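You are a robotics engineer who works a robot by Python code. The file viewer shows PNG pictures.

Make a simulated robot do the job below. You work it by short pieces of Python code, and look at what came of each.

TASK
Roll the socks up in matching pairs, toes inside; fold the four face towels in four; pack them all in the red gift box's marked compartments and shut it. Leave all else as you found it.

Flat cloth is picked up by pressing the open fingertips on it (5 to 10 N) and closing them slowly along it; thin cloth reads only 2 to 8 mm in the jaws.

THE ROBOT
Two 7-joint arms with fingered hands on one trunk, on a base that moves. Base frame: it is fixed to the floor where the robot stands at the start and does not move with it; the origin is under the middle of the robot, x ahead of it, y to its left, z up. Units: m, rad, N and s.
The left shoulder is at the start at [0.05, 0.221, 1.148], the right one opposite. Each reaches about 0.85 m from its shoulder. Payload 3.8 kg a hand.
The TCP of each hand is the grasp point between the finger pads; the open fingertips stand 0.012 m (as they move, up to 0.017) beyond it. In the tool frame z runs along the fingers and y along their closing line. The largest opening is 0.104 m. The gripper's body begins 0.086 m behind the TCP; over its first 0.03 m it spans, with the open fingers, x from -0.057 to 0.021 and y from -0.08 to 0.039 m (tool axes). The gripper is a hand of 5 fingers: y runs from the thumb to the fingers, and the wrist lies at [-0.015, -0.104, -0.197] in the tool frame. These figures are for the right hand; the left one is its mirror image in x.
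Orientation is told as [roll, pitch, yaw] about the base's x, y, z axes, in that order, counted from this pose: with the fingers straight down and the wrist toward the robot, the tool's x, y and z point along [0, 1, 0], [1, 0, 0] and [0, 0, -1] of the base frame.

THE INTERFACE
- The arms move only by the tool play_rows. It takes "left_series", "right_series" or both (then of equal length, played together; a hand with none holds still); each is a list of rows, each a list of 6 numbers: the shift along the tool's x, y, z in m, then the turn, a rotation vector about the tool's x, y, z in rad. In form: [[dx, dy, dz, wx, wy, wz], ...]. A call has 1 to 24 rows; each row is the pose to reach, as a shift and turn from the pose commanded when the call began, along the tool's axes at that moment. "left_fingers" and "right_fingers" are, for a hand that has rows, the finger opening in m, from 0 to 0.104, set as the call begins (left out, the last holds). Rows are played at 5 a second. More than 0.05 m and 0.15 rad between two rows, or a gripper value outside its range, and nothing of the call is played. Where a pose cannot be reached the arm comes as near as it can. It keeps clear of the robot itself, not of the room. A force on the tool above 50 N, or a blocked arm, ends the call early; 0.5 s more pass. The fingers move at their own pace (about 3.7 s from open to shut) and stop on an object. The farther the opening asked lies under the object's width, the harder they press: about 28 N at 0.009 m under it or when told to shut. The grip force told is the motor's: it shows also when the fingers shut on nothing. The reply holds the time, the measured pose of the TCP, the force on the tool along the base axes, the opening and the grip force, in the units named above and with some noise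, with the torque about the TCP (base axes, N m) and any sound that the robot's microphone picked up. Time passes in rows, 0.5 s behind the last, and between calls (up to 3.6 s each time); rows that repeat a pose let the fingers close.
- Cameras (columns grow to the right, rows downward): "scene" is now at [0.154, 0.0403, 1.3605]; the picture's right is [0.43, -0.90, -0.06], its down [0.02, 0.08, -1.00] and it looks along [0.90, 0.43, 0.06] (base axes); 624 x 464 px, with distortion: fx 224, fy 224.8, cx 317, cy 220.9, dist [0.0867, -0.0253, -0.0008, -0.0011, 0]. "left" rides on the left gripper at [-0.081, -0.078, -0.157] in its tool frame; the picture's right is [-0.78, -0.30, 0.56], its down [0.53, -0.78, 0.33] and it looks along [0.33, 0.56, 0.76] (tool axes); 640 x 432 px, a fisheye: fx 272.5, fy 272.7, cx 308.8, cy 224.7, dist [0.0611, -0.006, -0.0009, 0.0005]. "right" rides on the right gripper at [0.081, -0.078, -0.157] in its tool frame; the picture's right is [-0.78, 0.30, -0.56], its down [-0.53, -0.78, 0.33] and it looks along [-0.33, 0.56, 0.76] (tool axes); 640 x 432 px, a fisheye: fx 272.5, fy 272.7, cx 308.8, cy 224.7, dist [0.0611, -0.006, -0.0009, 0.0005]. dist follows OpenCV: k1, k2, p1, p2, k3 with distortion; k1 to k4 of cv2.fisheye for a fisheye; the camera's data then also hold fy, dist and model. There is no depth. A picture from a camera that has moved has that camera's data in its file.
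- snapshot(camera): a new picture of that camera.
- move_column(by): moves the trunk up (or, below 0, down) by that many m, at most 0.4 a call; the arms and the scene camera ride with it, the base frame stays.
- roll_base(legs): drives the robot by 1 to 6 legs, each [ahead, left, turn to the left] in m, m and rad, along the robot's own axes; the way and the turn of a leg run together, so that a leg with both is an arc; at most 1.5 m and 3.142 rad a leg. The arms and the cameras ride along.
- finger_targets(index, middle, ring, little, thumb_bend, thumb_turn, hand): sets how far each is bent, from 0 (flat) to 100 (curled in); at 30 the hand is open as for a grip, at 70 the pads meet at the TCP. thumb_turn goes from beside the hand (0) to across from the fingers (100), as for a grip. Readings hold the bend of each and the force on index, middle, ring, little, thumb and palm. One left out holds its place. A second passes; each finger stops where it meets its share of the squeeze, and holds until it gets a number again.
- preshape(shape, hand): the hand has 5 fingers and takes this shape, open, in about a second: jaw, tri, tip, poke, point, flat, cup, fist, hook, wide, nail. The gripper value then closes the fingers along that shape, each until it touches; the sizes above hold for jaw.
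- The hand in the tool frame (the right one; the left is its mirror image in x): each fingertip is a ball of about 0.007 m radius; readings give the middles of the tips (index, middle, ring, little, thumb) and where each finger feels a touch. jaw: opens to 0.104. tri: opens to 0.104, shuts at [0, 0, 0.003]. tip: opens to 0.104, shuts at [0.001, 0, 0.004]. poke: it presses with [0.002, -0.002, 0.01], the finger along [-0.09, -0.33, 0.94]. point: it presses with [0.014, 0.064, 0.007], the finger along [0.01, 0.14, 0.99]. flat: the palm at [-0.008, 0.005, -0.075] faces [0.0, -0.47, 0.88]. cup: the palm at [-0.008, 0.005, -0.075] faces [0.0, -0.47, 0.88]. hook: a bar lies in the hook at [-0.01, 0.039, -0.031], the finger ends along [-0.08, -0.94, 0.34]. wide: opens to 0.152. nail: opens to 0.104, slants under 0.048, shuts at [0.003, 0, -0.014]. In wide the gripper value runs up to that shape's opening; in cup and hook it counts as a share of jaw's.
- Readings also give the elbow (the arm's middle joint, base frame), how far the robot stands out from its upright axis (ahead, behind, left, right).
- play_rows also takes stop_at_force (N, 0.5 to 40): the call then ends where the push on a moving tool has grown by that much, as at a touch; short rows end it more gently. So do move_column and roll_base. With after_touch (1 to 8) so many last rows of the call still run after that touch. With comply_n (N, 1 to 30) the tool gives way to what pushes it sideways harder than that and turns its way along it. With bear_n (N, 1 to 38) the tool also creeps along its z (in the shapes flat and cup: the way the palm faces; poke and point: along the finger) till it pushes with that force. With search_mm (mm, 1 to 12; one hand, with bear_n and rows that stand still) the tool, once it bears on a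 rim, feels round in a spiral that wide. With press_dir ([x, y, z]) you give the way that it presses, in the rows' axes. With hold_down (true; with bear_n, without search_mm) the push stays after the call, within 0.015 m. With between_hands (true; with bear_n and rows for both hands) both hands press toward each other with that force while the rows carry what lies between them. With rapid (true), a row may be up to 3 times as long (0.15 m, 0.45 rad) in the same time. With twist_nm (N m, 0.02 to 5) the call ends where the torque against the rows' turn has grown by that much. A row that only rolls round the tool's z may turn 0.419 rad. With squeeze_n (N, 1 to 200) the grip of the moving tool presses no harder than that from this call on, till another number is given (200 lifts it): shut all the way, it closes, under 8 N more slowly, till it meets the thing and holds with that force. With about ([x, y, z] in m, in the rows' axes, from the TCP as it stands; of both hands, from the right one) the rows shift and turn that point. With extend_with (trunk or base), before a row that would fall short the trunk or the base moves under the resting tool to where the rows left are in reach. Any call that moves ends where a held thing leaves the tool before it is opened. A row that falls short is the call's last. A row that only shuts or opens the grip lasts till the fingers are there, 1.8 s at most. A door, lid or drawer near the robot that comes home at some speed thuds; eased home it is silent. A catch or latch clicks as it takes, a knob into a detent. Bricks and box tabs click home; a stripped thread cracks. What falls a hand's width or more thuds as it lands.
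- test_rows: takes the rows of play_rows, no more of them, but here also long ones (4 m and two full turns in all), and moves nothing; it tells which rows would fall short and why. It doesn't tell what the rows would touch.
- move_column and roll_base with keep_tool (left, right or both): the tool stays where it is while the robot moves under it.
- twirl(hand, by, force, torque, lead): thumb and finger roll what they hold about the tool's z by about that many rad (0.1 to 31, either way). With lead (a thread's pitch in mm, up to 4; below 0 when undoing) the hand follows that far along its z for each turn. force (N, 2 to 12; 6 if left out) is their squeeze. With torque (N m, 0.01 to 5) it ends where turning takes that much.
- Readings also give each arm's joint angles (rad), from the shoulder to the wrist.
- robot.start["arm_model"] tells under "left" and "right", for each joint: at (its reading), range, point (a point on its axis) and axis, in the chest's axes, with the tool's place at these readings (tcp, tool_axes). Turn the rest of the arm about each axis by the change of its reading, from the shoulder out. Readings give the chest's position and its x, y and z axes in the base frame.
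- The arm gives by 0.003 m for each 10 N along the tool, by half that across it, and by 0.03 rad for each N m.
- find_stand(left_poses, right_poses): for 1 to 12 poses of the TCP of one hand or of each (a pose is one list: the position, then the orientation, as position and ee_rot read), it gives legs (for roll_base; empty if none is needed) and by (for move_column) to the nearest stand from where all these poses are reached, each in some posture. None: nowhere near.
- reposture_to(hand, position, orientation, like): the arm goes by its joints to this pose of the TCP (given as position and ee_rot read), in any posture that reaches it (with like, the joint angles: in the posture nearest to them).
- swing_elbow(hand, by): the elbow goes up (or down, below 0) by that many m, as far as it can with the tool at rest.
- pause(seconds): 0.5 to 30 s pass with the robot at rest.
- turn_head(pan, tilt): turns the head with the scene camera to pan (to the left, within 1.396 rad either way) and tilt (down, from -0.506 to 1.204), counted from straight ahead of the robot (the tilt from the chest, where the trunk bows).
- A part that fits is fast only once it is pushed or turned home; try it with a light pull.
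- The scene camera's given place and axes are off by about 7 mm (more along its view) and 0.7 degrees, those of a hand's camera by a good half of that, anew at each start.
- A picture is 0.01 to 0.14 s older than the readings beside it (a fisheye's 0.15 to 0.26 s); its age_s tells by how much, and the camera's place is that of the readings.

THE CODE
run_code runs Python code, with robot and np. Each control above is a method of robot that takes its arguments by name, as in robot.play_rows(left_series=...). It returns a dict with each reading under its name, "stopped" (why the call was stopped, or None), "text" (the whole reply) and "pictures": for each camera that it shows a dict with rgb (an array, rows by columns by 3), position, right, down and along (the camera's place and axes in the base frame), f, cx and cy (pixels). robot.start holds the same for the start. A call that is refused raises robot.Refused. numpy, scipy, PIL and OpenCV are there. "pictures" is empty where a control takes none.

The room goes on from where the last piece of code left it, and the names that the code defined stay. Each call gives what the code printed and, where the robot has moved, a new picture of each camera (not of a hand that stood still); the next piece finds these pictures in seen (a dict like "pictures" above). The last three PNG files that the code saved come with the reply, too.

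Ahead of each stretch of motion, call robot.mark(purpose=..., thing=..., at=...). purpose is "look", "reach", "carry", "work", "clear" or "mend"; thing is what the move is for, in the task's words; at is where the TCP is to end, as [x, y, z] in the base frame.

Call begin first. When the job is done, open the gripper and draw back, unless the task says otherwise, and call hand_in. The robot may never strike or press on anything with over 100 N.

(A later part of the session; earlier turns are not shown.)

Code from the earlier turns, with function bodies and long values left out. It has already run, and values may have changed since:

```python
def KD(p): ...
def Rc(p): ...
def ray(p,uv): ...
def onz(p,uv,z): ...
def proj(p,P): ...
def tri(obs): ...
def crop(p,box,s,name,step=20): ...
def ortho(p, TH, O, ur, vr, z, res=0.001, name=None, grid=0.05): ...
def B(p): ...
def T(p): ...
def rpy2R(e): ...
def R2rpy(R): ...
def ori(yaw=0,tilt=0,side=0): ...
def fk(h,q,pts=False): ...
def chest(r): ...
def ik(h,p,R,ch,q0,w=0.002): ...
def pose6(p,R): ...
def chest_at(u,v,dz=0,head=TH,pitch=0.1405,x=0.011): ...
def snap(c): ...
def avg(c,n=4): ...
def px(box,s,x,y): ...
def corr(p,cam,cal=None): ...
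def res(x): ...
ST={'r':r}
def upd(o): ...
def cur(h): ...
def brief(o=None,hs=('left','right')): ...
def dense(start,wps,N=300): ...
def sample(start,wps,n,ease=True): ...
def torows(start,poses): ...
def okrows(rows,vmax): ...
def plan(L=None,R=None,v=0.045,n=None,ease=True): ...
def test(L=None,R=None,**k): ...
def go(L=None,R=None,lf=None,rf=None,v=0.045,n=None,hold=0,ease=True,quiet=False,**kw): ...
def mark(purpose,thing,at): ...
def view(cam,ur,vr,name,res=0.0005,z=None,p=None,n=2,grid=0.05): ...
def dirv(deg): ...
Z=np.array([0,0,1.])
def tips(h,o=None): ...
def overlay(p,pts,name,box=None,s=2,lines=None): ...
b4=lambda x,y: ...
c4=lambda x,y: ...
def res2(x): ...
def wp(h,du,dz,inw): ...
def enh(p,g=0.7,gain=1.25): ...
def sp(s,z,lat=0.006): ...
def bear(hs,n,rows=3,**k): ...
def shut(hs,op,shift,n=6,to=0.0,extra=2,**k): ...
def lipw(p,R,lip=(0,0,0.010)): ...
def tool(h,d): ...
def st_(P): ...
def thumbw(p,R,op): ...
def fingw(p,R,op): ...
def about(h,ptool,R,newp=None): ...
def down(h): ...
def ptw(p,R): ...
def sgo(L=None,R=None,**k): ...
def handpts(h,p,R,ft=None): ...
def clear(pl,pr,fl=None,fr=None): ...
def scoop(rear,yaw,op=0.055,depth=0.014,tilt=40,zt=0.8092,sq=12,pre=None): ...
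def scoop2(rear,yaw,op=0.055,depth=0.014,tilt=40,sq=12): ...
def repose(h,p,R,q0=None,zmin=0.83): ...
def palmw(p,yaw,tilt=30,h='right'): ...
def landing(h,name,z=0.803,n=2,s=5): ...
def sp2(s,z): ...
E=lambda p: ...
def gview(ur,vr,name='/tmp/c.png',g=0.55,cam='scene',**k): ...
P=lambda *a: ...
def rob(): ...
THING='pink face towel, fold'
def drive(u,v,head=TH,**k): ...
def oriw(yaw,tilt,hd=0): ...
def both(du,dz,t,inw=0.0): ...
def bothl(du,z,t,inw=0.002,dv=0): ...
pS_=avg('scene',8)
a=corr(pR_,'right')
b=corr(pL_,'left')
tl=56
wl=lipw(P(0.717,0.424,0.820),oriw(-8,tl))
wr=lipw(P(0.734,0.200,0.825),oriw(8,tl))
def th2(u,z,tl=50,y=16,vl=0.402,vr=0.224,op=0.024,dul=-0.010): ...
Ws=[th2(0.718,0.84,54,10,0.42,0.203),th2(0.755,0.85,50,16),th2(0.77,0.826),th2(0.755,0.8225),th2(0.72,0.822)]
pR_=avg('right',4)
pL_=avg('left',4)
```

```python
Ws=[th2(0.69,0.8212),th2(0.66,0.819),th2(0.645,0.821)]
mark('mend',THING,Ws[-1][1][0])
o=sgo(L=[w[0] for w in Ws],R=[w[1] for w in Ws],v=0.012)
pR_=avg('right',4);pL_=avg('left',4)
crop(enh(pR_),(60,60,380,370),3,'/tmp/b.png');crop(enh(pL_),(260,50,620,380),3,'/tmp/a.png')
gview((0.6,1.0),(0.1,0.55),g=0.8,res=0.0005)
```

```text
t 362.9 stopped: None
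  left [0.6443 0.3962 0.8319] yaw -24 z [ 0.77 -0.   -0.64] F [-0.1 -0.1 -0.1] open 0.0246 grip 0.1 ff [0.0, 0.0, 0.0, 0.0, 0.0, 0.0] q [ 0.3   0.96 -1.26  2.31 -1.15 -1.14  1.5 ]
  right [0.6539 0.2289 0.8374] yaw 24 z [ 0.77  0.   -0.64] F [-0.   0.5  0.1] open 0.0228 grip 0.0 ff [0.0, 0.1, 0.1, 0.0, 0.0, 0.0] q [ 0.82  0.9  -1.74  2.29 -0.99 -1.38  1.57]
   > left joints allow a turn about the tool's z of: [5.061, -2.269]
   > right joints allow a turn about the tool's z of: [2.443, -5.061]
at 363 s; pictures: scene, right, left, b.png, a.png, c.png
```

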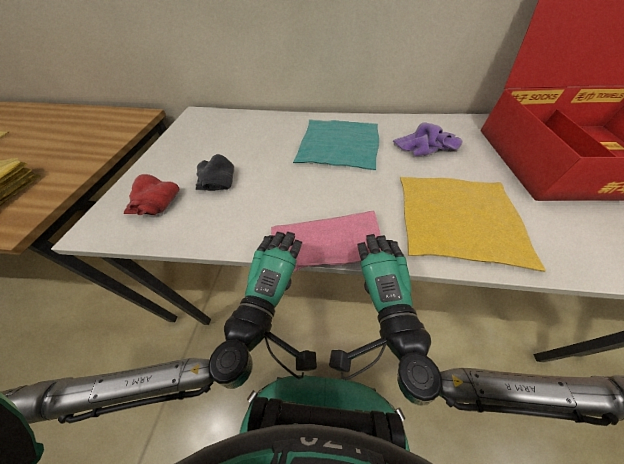

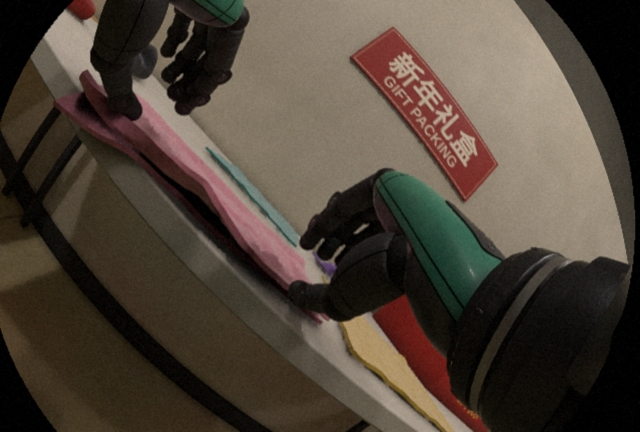

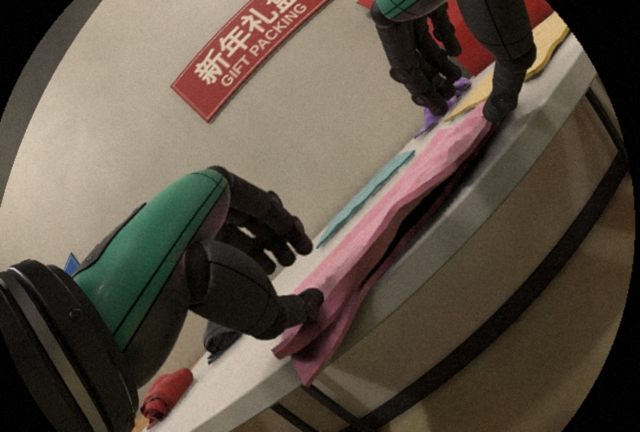

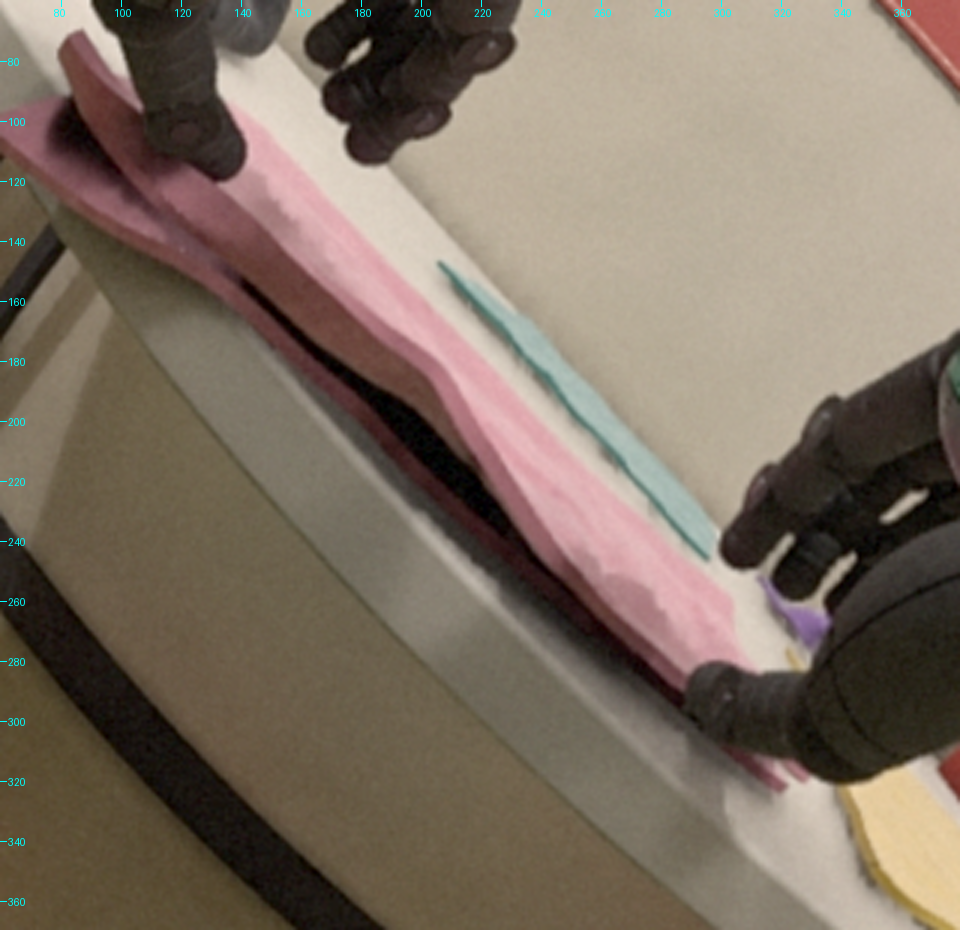

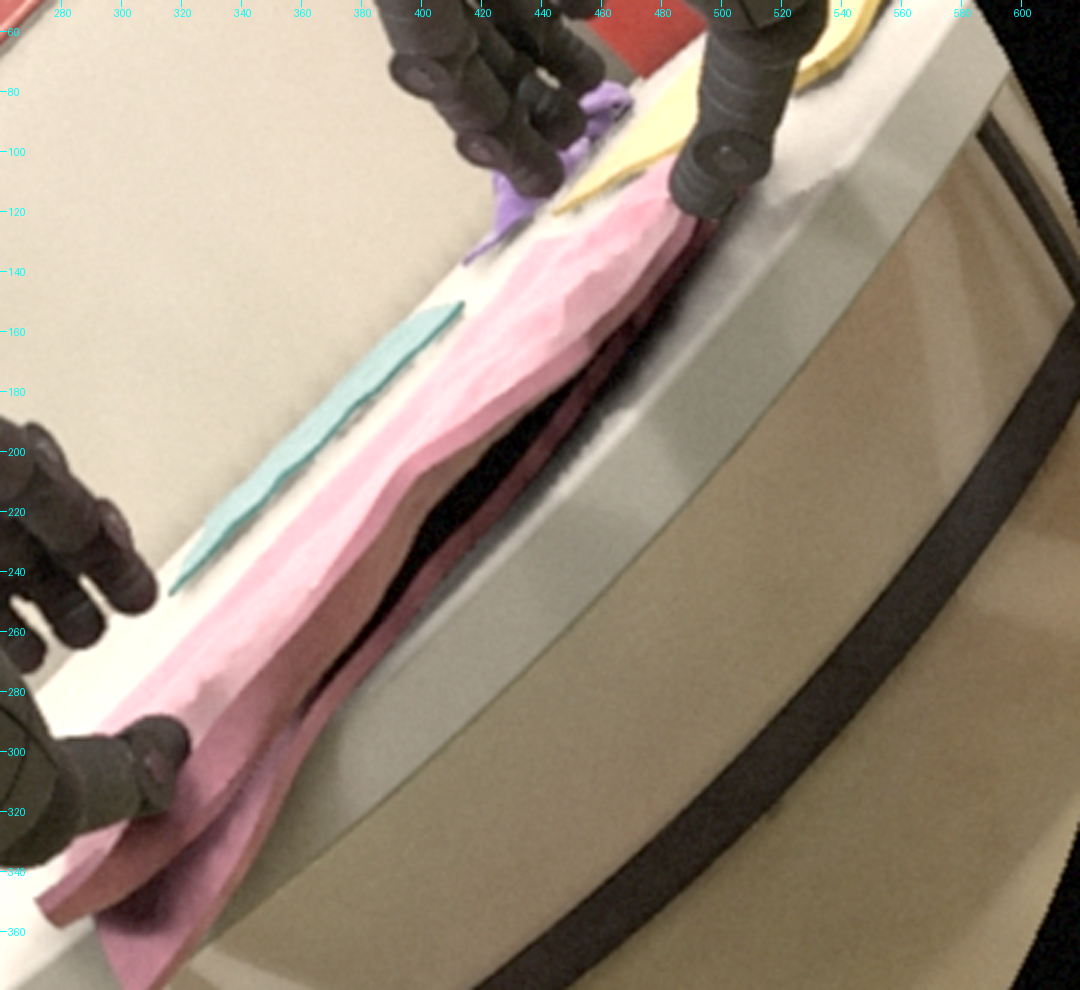

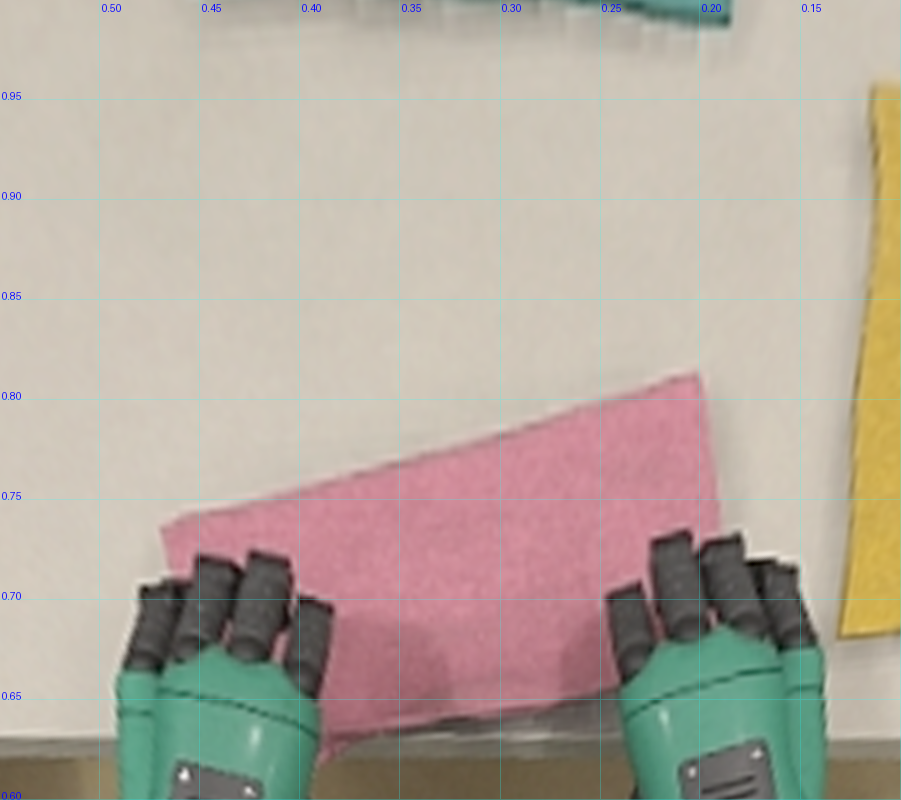

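```python
pl,Rl=cur('left');pr,Rr=cur('right')
WL=[(pl+P(0.003,0,0.025),None),(P(0.70,0.50,0.93),ori(-40,25))];WR=[(pr+P(0,0,0.025),None),(P(0.72,0.14,0.93),ori(40,25))]
mark('clear',THING,WR[-1][0])
o=sgo(L=WL,R=WR,v=0.035)
gview((0.55,0.95),(0.1,0.55),g=0.8,res=0.0005)
```

```text
Traceback (most recent call last):
  File "code123", line 5, in <module>
    o=sgo(L=WL,R=WR,v=0.035)
  File "code48", line 5, in sgo
    if 'every row is in reach' not in t: raise RuntimeError(t)
                                         ^^^^^^^^^^^^^^^^^^^^^
RuntimeError: left hand would fall short: row 4, 5, 6, 7, 8 (row 4: joint 4 at its end (1 is at the shoulder); short by 0.025 m and 0.122 rad; another posture of the arm reaches the last pose; with extend_with the robot looks for a place from which the rows are in reach)
right hand would fall short: row 4, 5, 6 (row 4: joint 4 at its end (1 is at the shoulder); short by 0.018 m and 0.105 rad; another posture of the arm reaches the last pose; with extend_with the robot looks for a place from which the rows are in reach)
left fingertips at the last pose, as now bent (base frame): [[0.326, 0.796, 0.934], [0.328, 0.813, 0.934], [0.329, 0.829, 0.938], [0.327, 0.845, 0.95], [0.291, 0.806, 0.919]]
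right fingertips at the last pose, as now bent (base frame): [[0.522, 0.534, 0.934], [0.538, 0.53, 0.935], [0.553, 0.523, 0.937], [0.567, 0.517, 0.949], [0.517, 0.498, 0.918]]
at 363 s; pictures: scene
```

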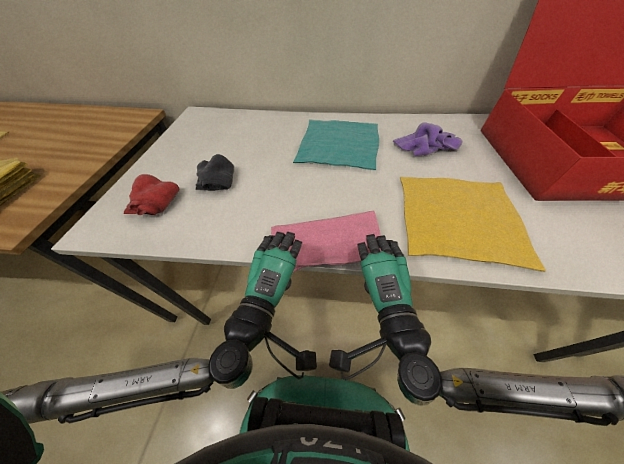

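```python
mark('clear',THING,pr+P(0,0,0.03))
o=sgo(L=[(pl+P(0.004,0,0.03),None)],R=[(pr+P(0.002,0,0.03),None)],v=0.012)
pR_=avg('right',4);pL_=avg('left',4)
crop(enh(pR_),(20,80,380,400),3,'/tmp/b.png');crop(enh(pL_),(260,50,620,420),3,'/tmp/a.png')
gview((0.55,0.95),(0.1,0.55),g=0.8,res=0.0005)
```

```text
t 364.0 stopped: None
  left [0.6483 0.3966 0.8614] yaw -24 z [ 0.77 -0.   -0.64] F [-0.2  0.  -0.4] open 0.0248 grip 0.2 ff [0.0, 0.0, 0.0, 0.1, 0.0, 0.0] q [ 0.34  0.99 -1.25  2.39 -1.07 -1.16  1.43]
  right [0.6551 0.2294 0.8671] yaw 24 z [ 0.77  0.   -0.64] F [-0.1  0.6  0. ] open 0.0228 grip 0.1 ff [0.0, 0.0, 0.0, 0.0, 0.0, 0.1] q [ 0.84  0.92 -1.71  2.37 -0.93 -1.39  1.5 ]
   > left joints allow a turn about the tool's z of: [5.236, -2.269]
   > right joints allow a turn about the tool's z of: [2.269, -5.236]
at 364 s; pictures: scene, right, left, b.png, a.png, c.png
```

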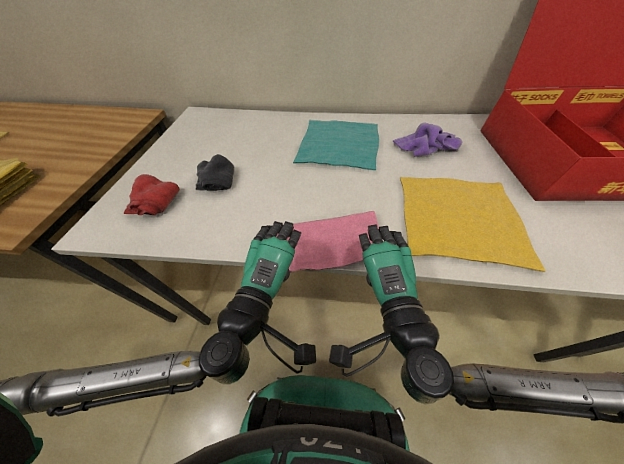

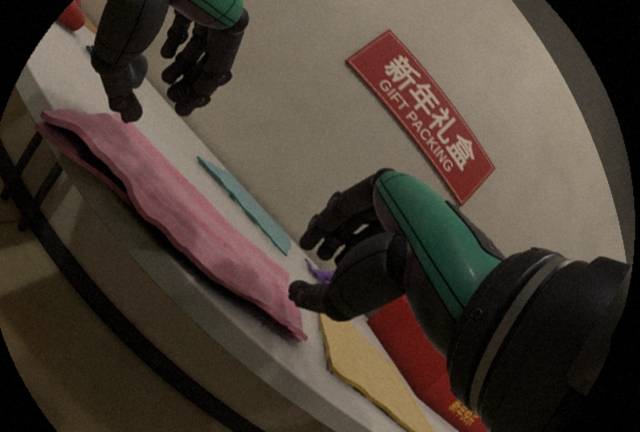

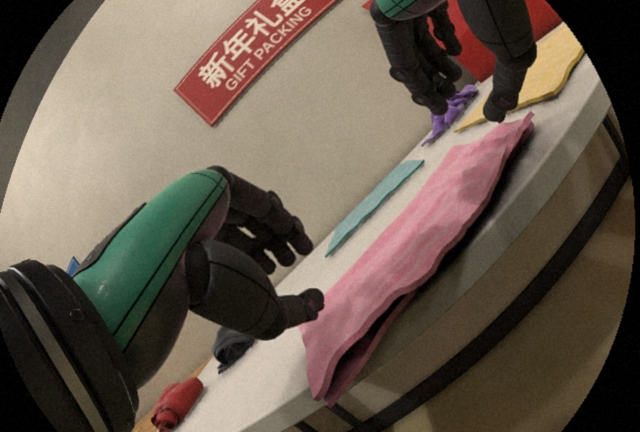

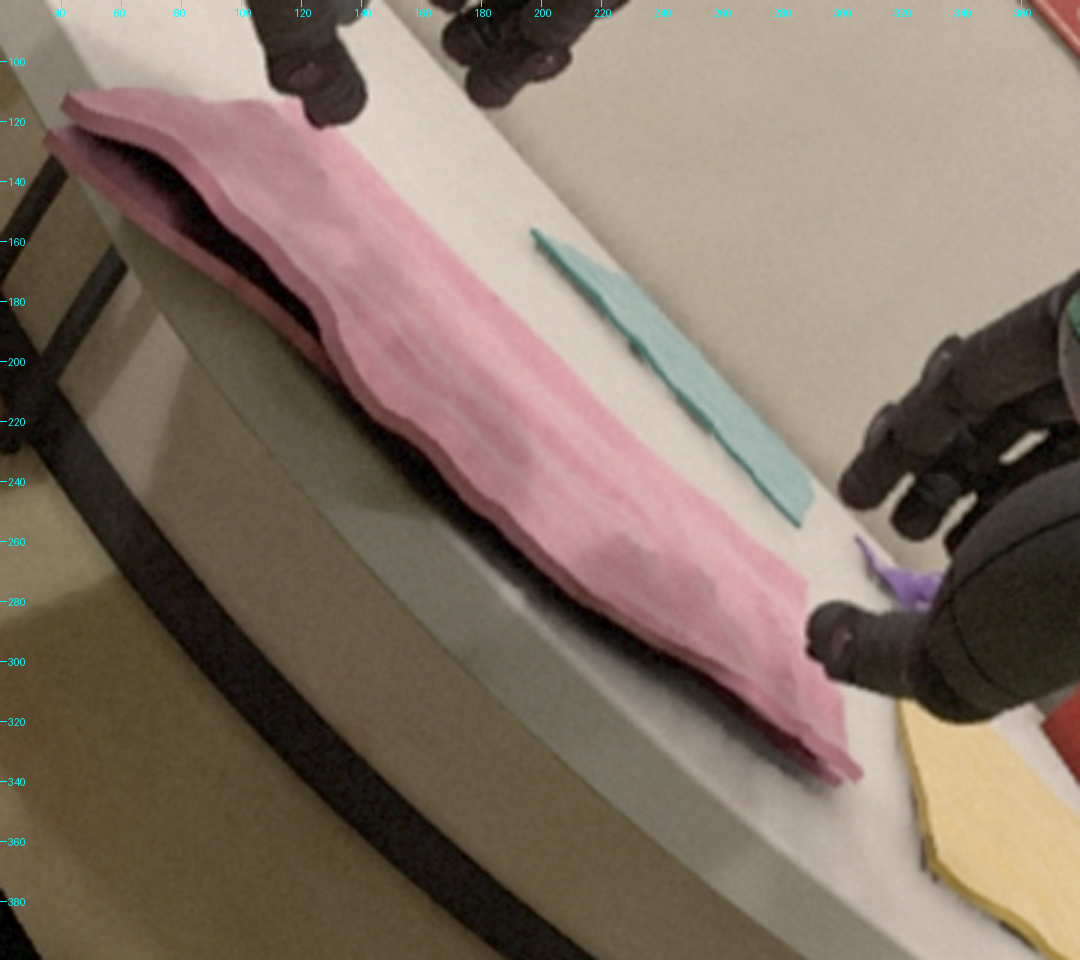

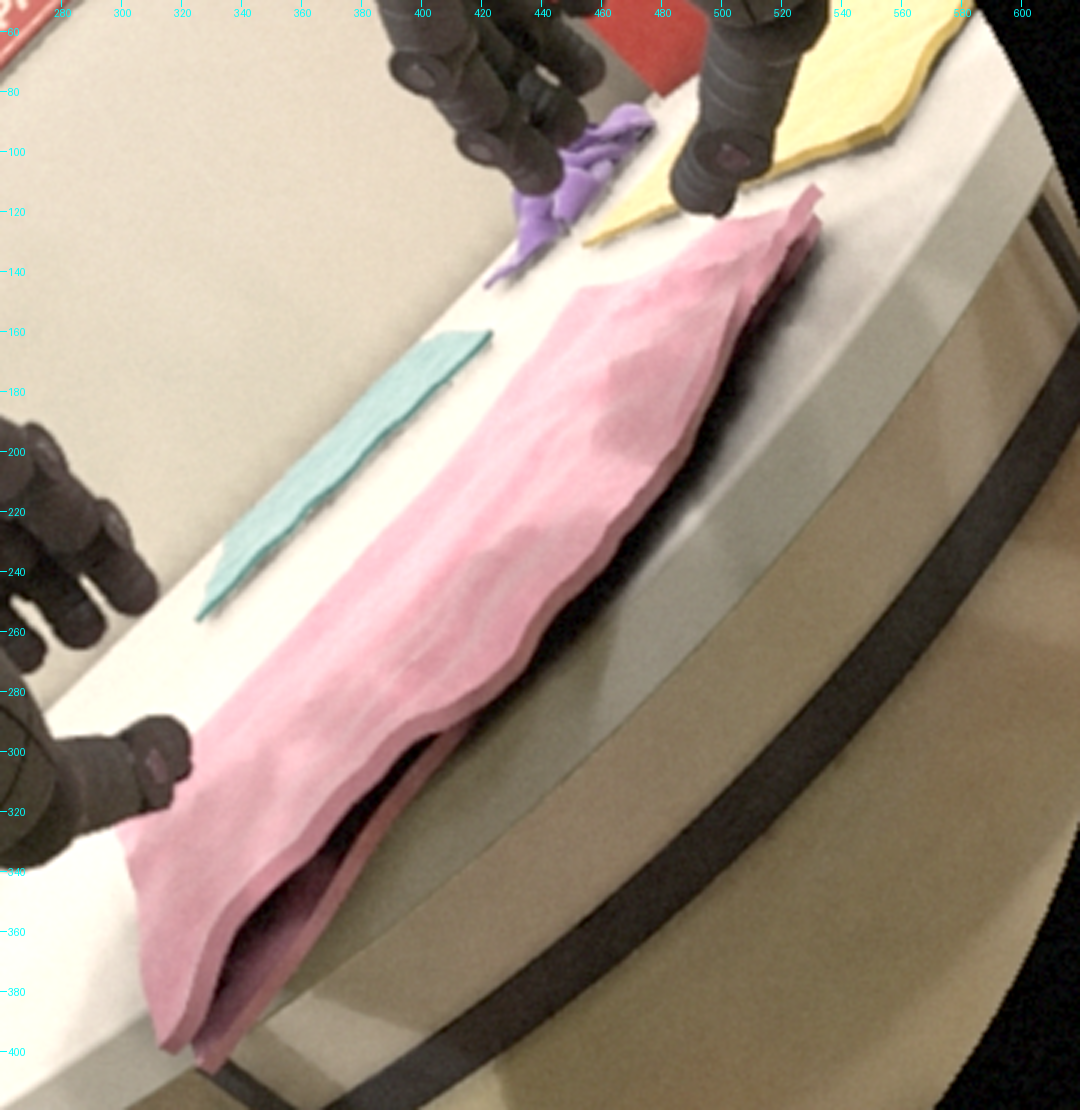

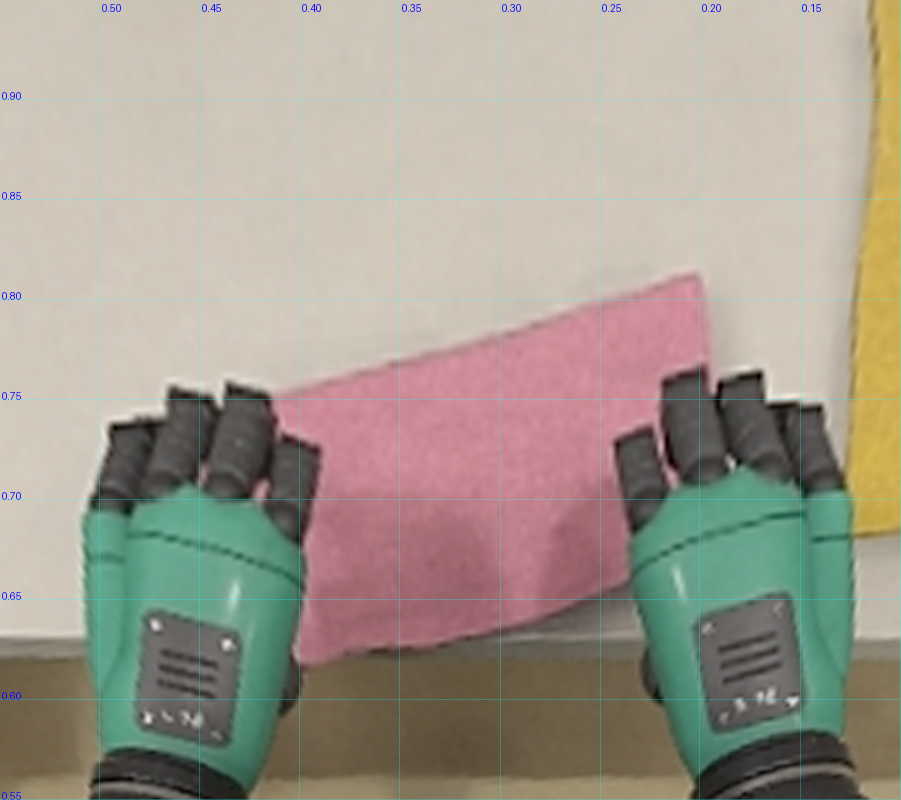

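```python
yaw=15;A=dirv(yaw);D=dirv(yaw+90)
g=P(0.739,0.187,0)+D*0.007
WR=[(P(0.70,0.21,0.875),ori(17,28)),(g+Z*0.838,ori(yaw,0))]
WL=[(P(0.67,0.50,0.88),ori(-22,52)),(P(0.69,0.63,0.89),ori(-28,52))]
print(test(L=WL,R=WR)['text'][:200])
ch=chest(ST['r']);q=np.array(ST['r']['right_joint angles'])
for s_,z,sd in [(0,0.82,0),(0.04,0.89,-5),(0.13,0.94,-14),(0.22,0.88,-22),(0.26,0.825,-25)]:
    q,e=ik('right',B(g+D*s_+Z*z),ori(yaw,0,sd),ch,q);print(round(e,4),q.round(2),clear(WL[-1],(g+D*s_+Z*z,ori(yaw,0,sd))))
```

```text
9 rows: every row is in reach
left fingertips at the last pose, as now bent (base frame): [[0.244, 0.902, 0.903], [0.242, 0.919, 0.903], [0.238, 0.935, 0.906], [0.228, 0.95, 0.914], [0.218, 0.906, 0.873]]
right fingertips at the last pose, as now bent (base frame): [[0.516, 0.587, 0.834], [0.53, 0.576, 0.835], [0.541, 0.565, 0.838], [0.554, 0.557, 0.85], [0.495, 0.554, 0.835]]
every row is in reach
left fingertips at the last pose, as now bent (base frame): [[0.244, 0.902, 0.903], [0.242, 0.919, 0.903], [0.238, 0.935, 0.906], [0.228, 0.95, 0.914], [0.218, 0.906, 0.873]]
rig
0.0001 [ 1.13  0.9  -1.33  2.05  0.63 -1.13  0.98] (np.float64(0.339), np.int64(2), np.int64(15))
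0.0 [ 1.27  0.76 -1.31  2.12  0.68 -1.42  1.02] (np.float64(0.303), np.int64(2), np.int64(15))
0.0 [ 1.43  0.37 -1.36  2.01  0.67 -1.77  1.1 ] (np.float64(0.219), np.int64(1), np.int64(15))
0.0 [ 1.4   0.01 -1.55  1.71  0.54 -1.83  1.18] (np.float64(0.107), np.int64(1), np.int64(15))
0.0 [ 1.32 -0.17 -1.66  1.49  0.47 -1.77  1.21] (np.float64(0.047), np.int64(15), np.int64(15))
at 364 s; pictures: scene
```

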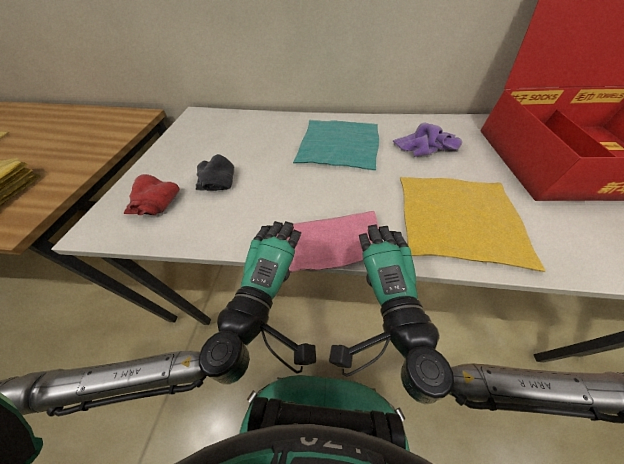

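```python
WL=[(P(0.67,0.52,0.88),ori(-24,52)),(P(0.69,0.65,0.89),ori(-34,52))]
mark('reach',THING,g+Z*0.82)
o=sgo(L=WL,R=WR,rf=0.032,v=0.04)
pR_=corr(avg('right',3),'right');t=tips('right');t2=t.copy();t2[:,2]=0.808
overlay(enh(pR_),np.vstack([t,t2]),'/tmp/a.png',(160,160,420,420),4)
view('right',(0.6,0.86),(0.12,0.5),'/tmp/b.png',z=0.808,res=0.0004)
```

```text
t 367.5 stopped: None
  left [0.691  0.6496 0.8904] yaw -34 z [ 0.65 -0.44 -0.62] F [-0.3 -0.1 -0.2] open 0.0248 grip 0.0 ff [0.1, 0.0, 0.0, 0.0, 0.0, 0.2] q [-0.48  0.71  0.5   1.92 -0.72  0.72  1.54]
  right [0.7383 0.1938 0.838 ] yaw 15 z [-0.  0. -1.] F [ 0.2 -0.   0.5] open 0.0292 grip 0.1 ff [0.1, 0.0, 0.1, 0.0, 0.1, 0.1] q [ 1.3   0.92 -1.47  2.07  0.7  -1.12  1.04]
   > left joints allow a turn about the tool's z of: [4.538, -3.142]
   > right joints allow a turn about the tool's z of: [2.094, -3.665]
at 368 s; pictures: scene, right, left, a.png, b.png
```

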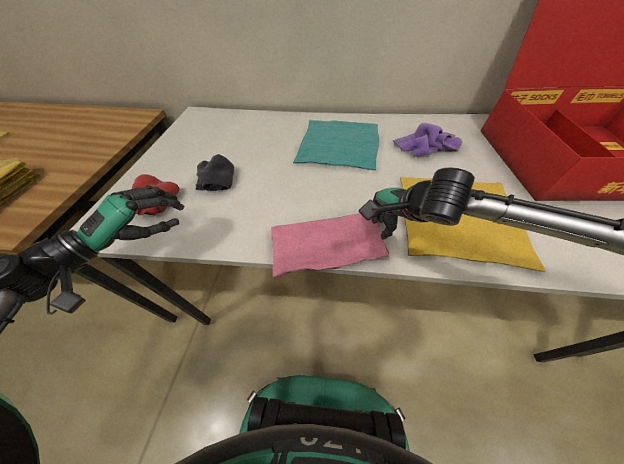

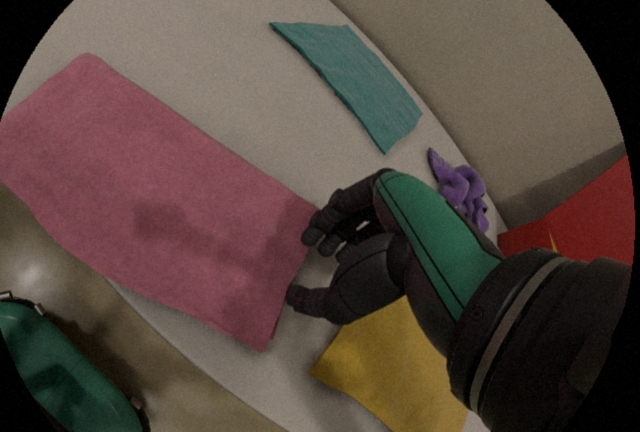

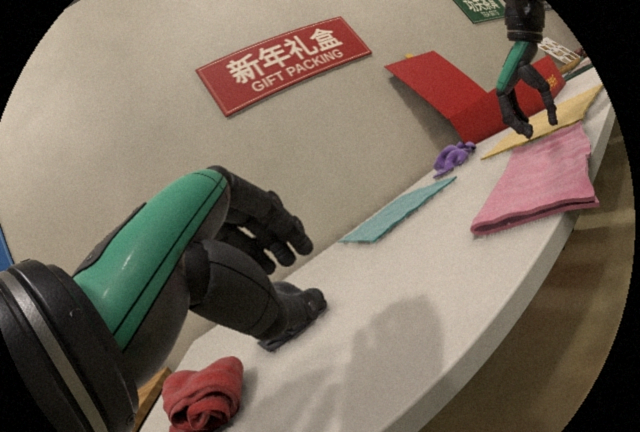

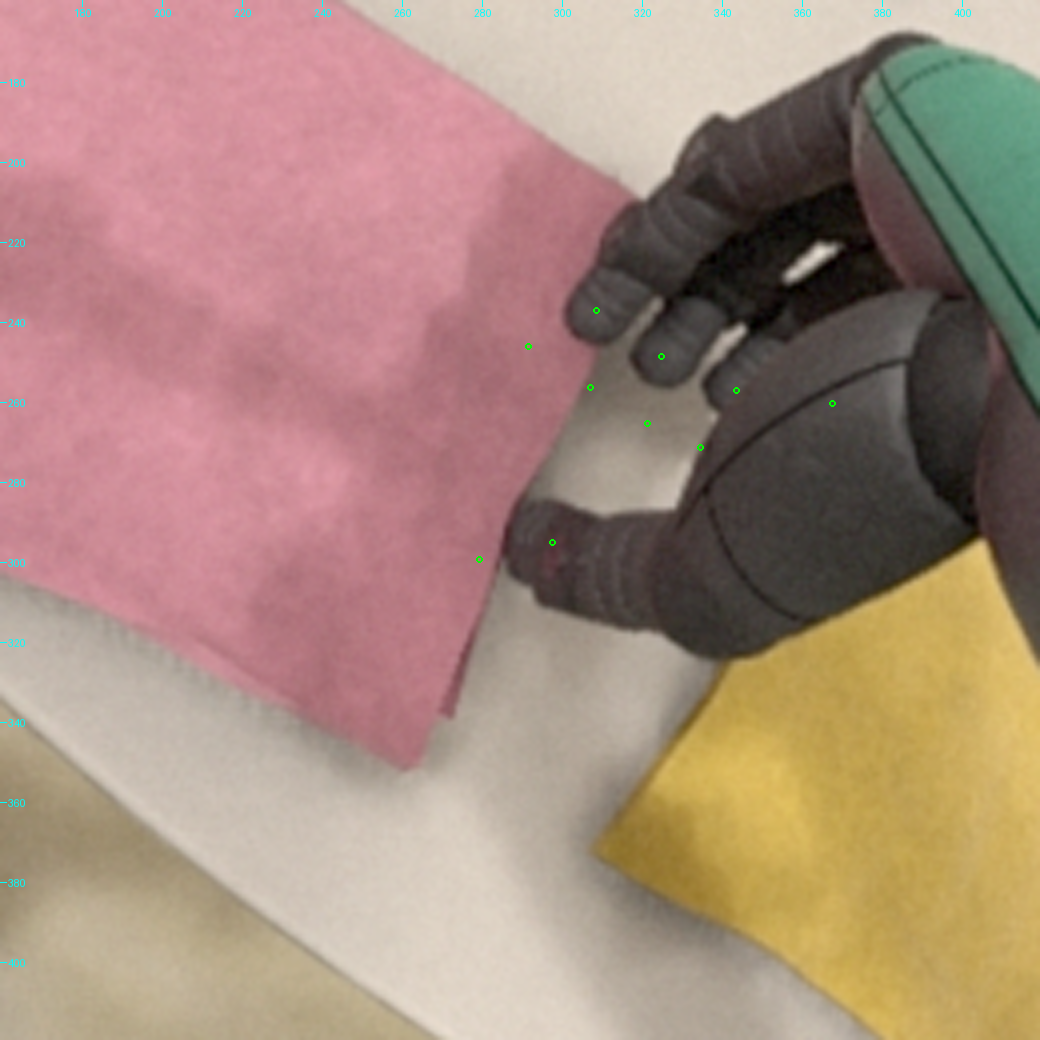

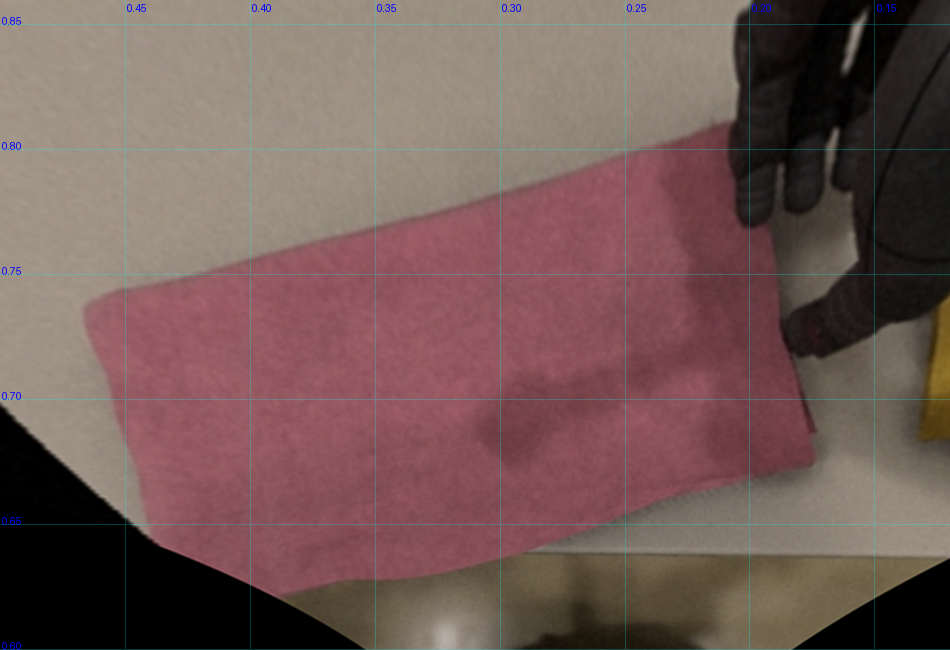

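```python
g=P(0.742,0.196,0)
mark('work',THING,g+Z*0.818)
o=go(R=[(g+Z*0.821,None)],n=3,quiet=True)
o=bear(('right',),7,5);brief(o,['right'])
o=shut(('right',),0.032,0.0,n=7,extra=4,squeeze_n=10);brief(o,['right'])
p0=cur('right')[0].copy()
o=sgo(R=[(p0+D*0.006+Z*0.03,ori(yaw,0,-2)),(p0+D*0.025+Z*0.065,ori(yaw,0,-5))],v=0.02)
pR_=avg('right',4);pL_=avg('left',4);pS_=avg('scene',4)
crop(enh(pR_),(160,160,420,420),4,'/tmp/a.png');crop(enh(pL_),(450,60,630,250),5,'/tmp/b.png');crop(enh(pS_,0.8,1.0),(260,170,420,290),6,'/tmp/c.png')
```

```text
t 370.8 stopped: None
  right [0.7419 0.1959 0.8184] yaw 15 z [ 0.  0. -1.] F [ 0.4 -0.8  6.4] open 0.0246 grip 1.0 ff [0.0, 0.1, 0.1, 0.0, 0.0, 0.0] q [ 1.26  0.9  -1.48  2.03  0.64 -1.08  1.06]
   > right joints allow a turn about the tool's z of: [2.094, -3.665]
t 373.5 stopped: None
  right [0.7425 0.1965 0.8183] yaw 15 z [ 0.01  0.   -1.  ] F [1.4 0.4 8.1] open 0.0102 grip 9.7 ff [0.0, 0.0, 0.0, 0.0, 0.1, 0.0] q [ 1.26  0.9  -1.48  2.03  0.64 -1.08  1.06]
   > right joints allow a turn about the tool's z of: [2.094, -3.491]
t 374.7 stopped: stopped in row 5 (right hand): the held thing left the tool; the commanded pose is now the measured one
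  right [0.7358 0.2185 0.8764] yaw 15 z [ 0.02 -0.08 -1.  ] F [0.3 0.3 0.3] open 0.0024 grip 0.0 ff [0.1, 0.1, 0.0, 0.0, 0.0, 0.0] q [ 1.36  0.81 -1.43  2.09  0.72 -1.32  1.04]
   > right joints allow a turn about the tool's z of: [2.094, -3.665]
   > stopped in row 5 (right hand): the held thing left the tool; the commanded pose is now the measured one
at 375 s; pictures: scene, right, a.png, b.png, c.png
```

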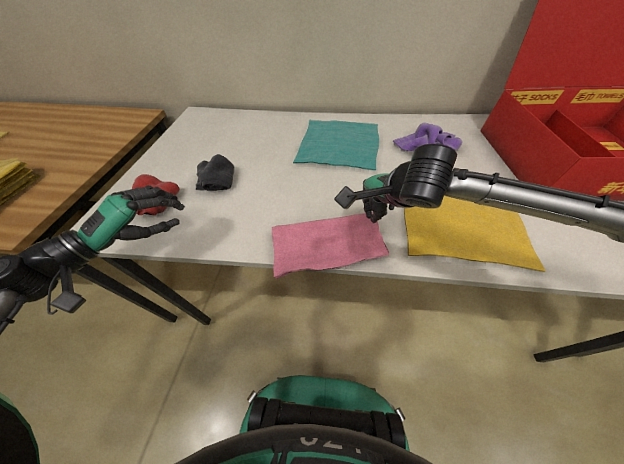

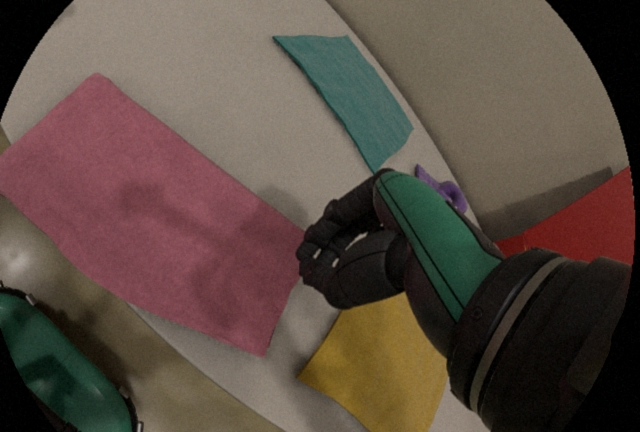

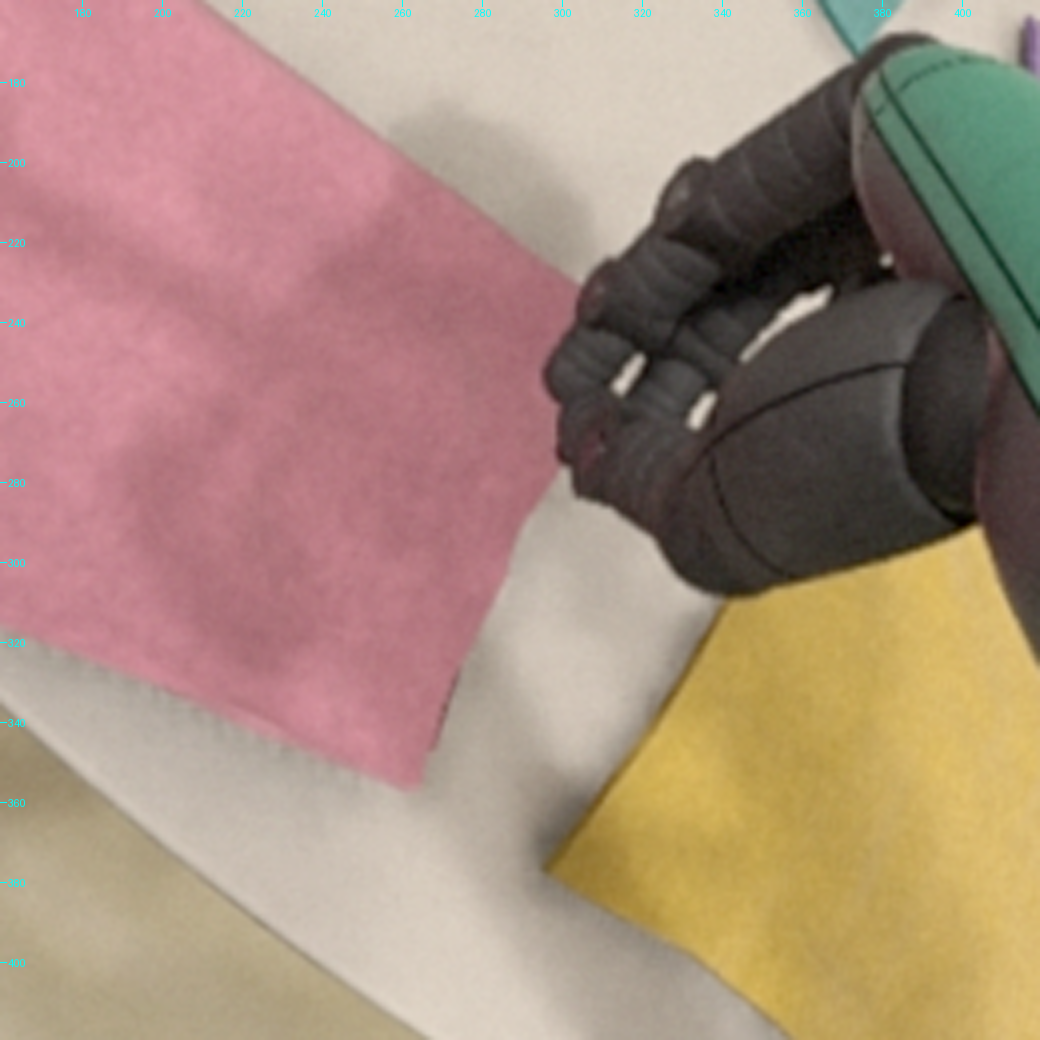

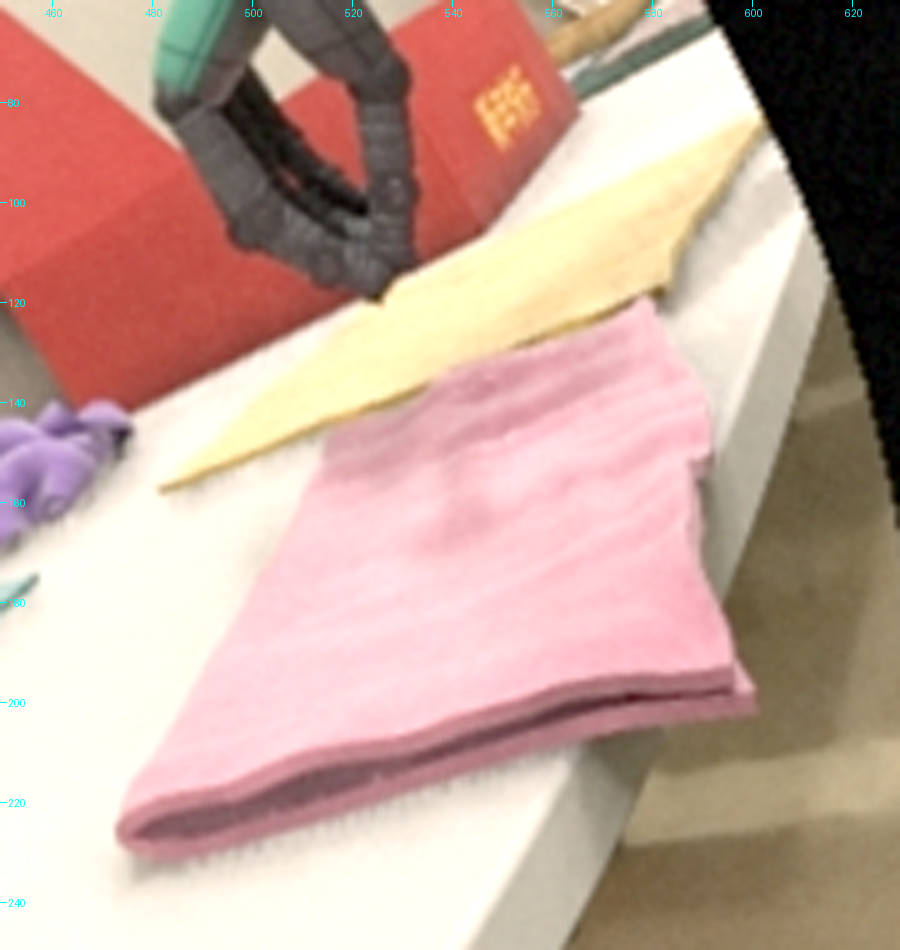

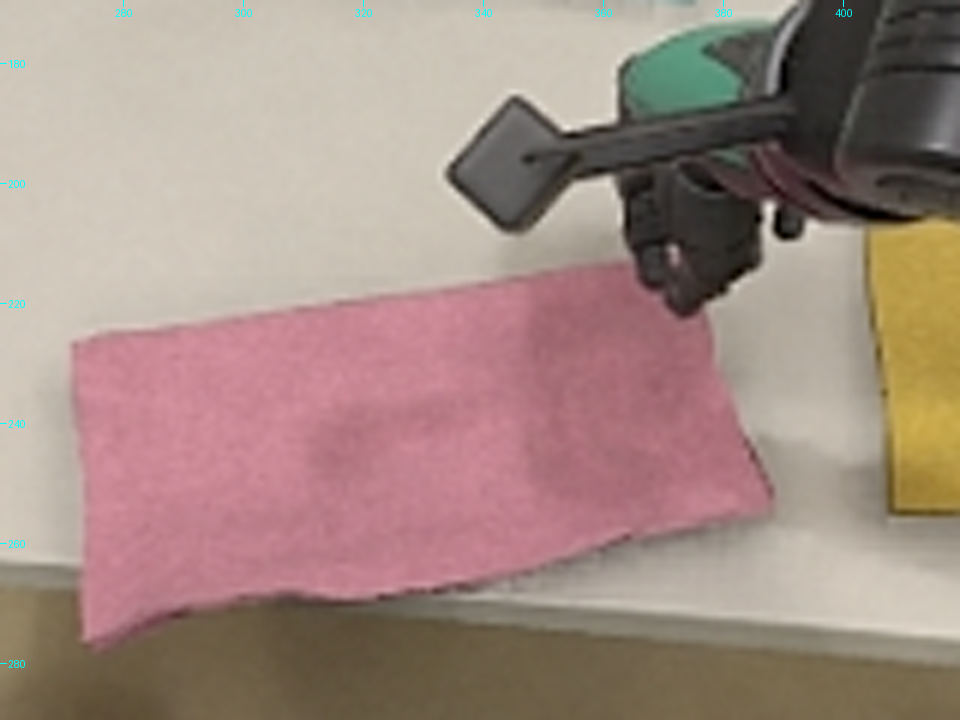

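```python
g=P(0.742,0.196,0)+D*0.007
mark('mend',THING,g+Z*0.818)
o=go(R=[(g+Z*0.845,ori(yaw,0)),(g+Z*0.823,ori(yaw,0))],rf=0.046,n=8,squeeze_n=24,quiet=True)
o=bear(('right',),6,5);brief(o,['right']);print(tips('right').round(4))
o=shut(('right',),0.046,0.0,n=6,extra=4,squeeze_n=24);brief(o,['right']);print(tips('right').round(4))
pR_=avg('right',4);pL_=avg('left',4)
crop(enh(pR_),(160,160,420,420),4,'/tmp/a.png');crop(enh(pL_,0.8,1.0),(450,60,630,250),5,'/tmp/b.png')
```

```text
t 378.2 stopped: None
  right [0.7406 0.2031 0.8196] yaw 15 z [ 0.  0. -1.] F [-0.7 -0.3  4.9] open 0.046 grip 0.0 ff [0.0, 0.0, 0.0, 0.1, 0.1, 0.0] q [ 1.23  0.88 -1.45  2.03  0.64 -1.1   1.04]
   > right joints allow a turn about the tool's z of: [2.094, -3.665]
[[0.7681 0.2165 0.8157]
 [0.7727 0.2006 0.8156]
 [0.7776 0.1855 0.8199]
 [0.7823 0.1697 0.8325]
 [0.7098 0.1949 0.8166]]
t 383.3 stopped: None
  right [0.7401 0.2033 0.8216] yaw 15 z [ 0.  0. -1.] F [0.2 0.9 6.2] open 0.0 grip 23.7 ff [0.1, 0.0, 0.1, 0.0, 0.0, 0.0] q [ 1.23  0.88 -1.44  2.03  0.64 -1.11  1.04]
   > right joints allow a turn about the tool's z of: [2.094, -3.665]
[[0.7434 0.2122 0.8173]
 [0.7448 0.1911 0.8183]
 [0.747  0.1777 0.8209]
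 [0.7528 0.1623 0.8336]
 [0.7274 0.2011 0.8178]]
at 383 s; pictures: scene, right, a.png, b.png
```

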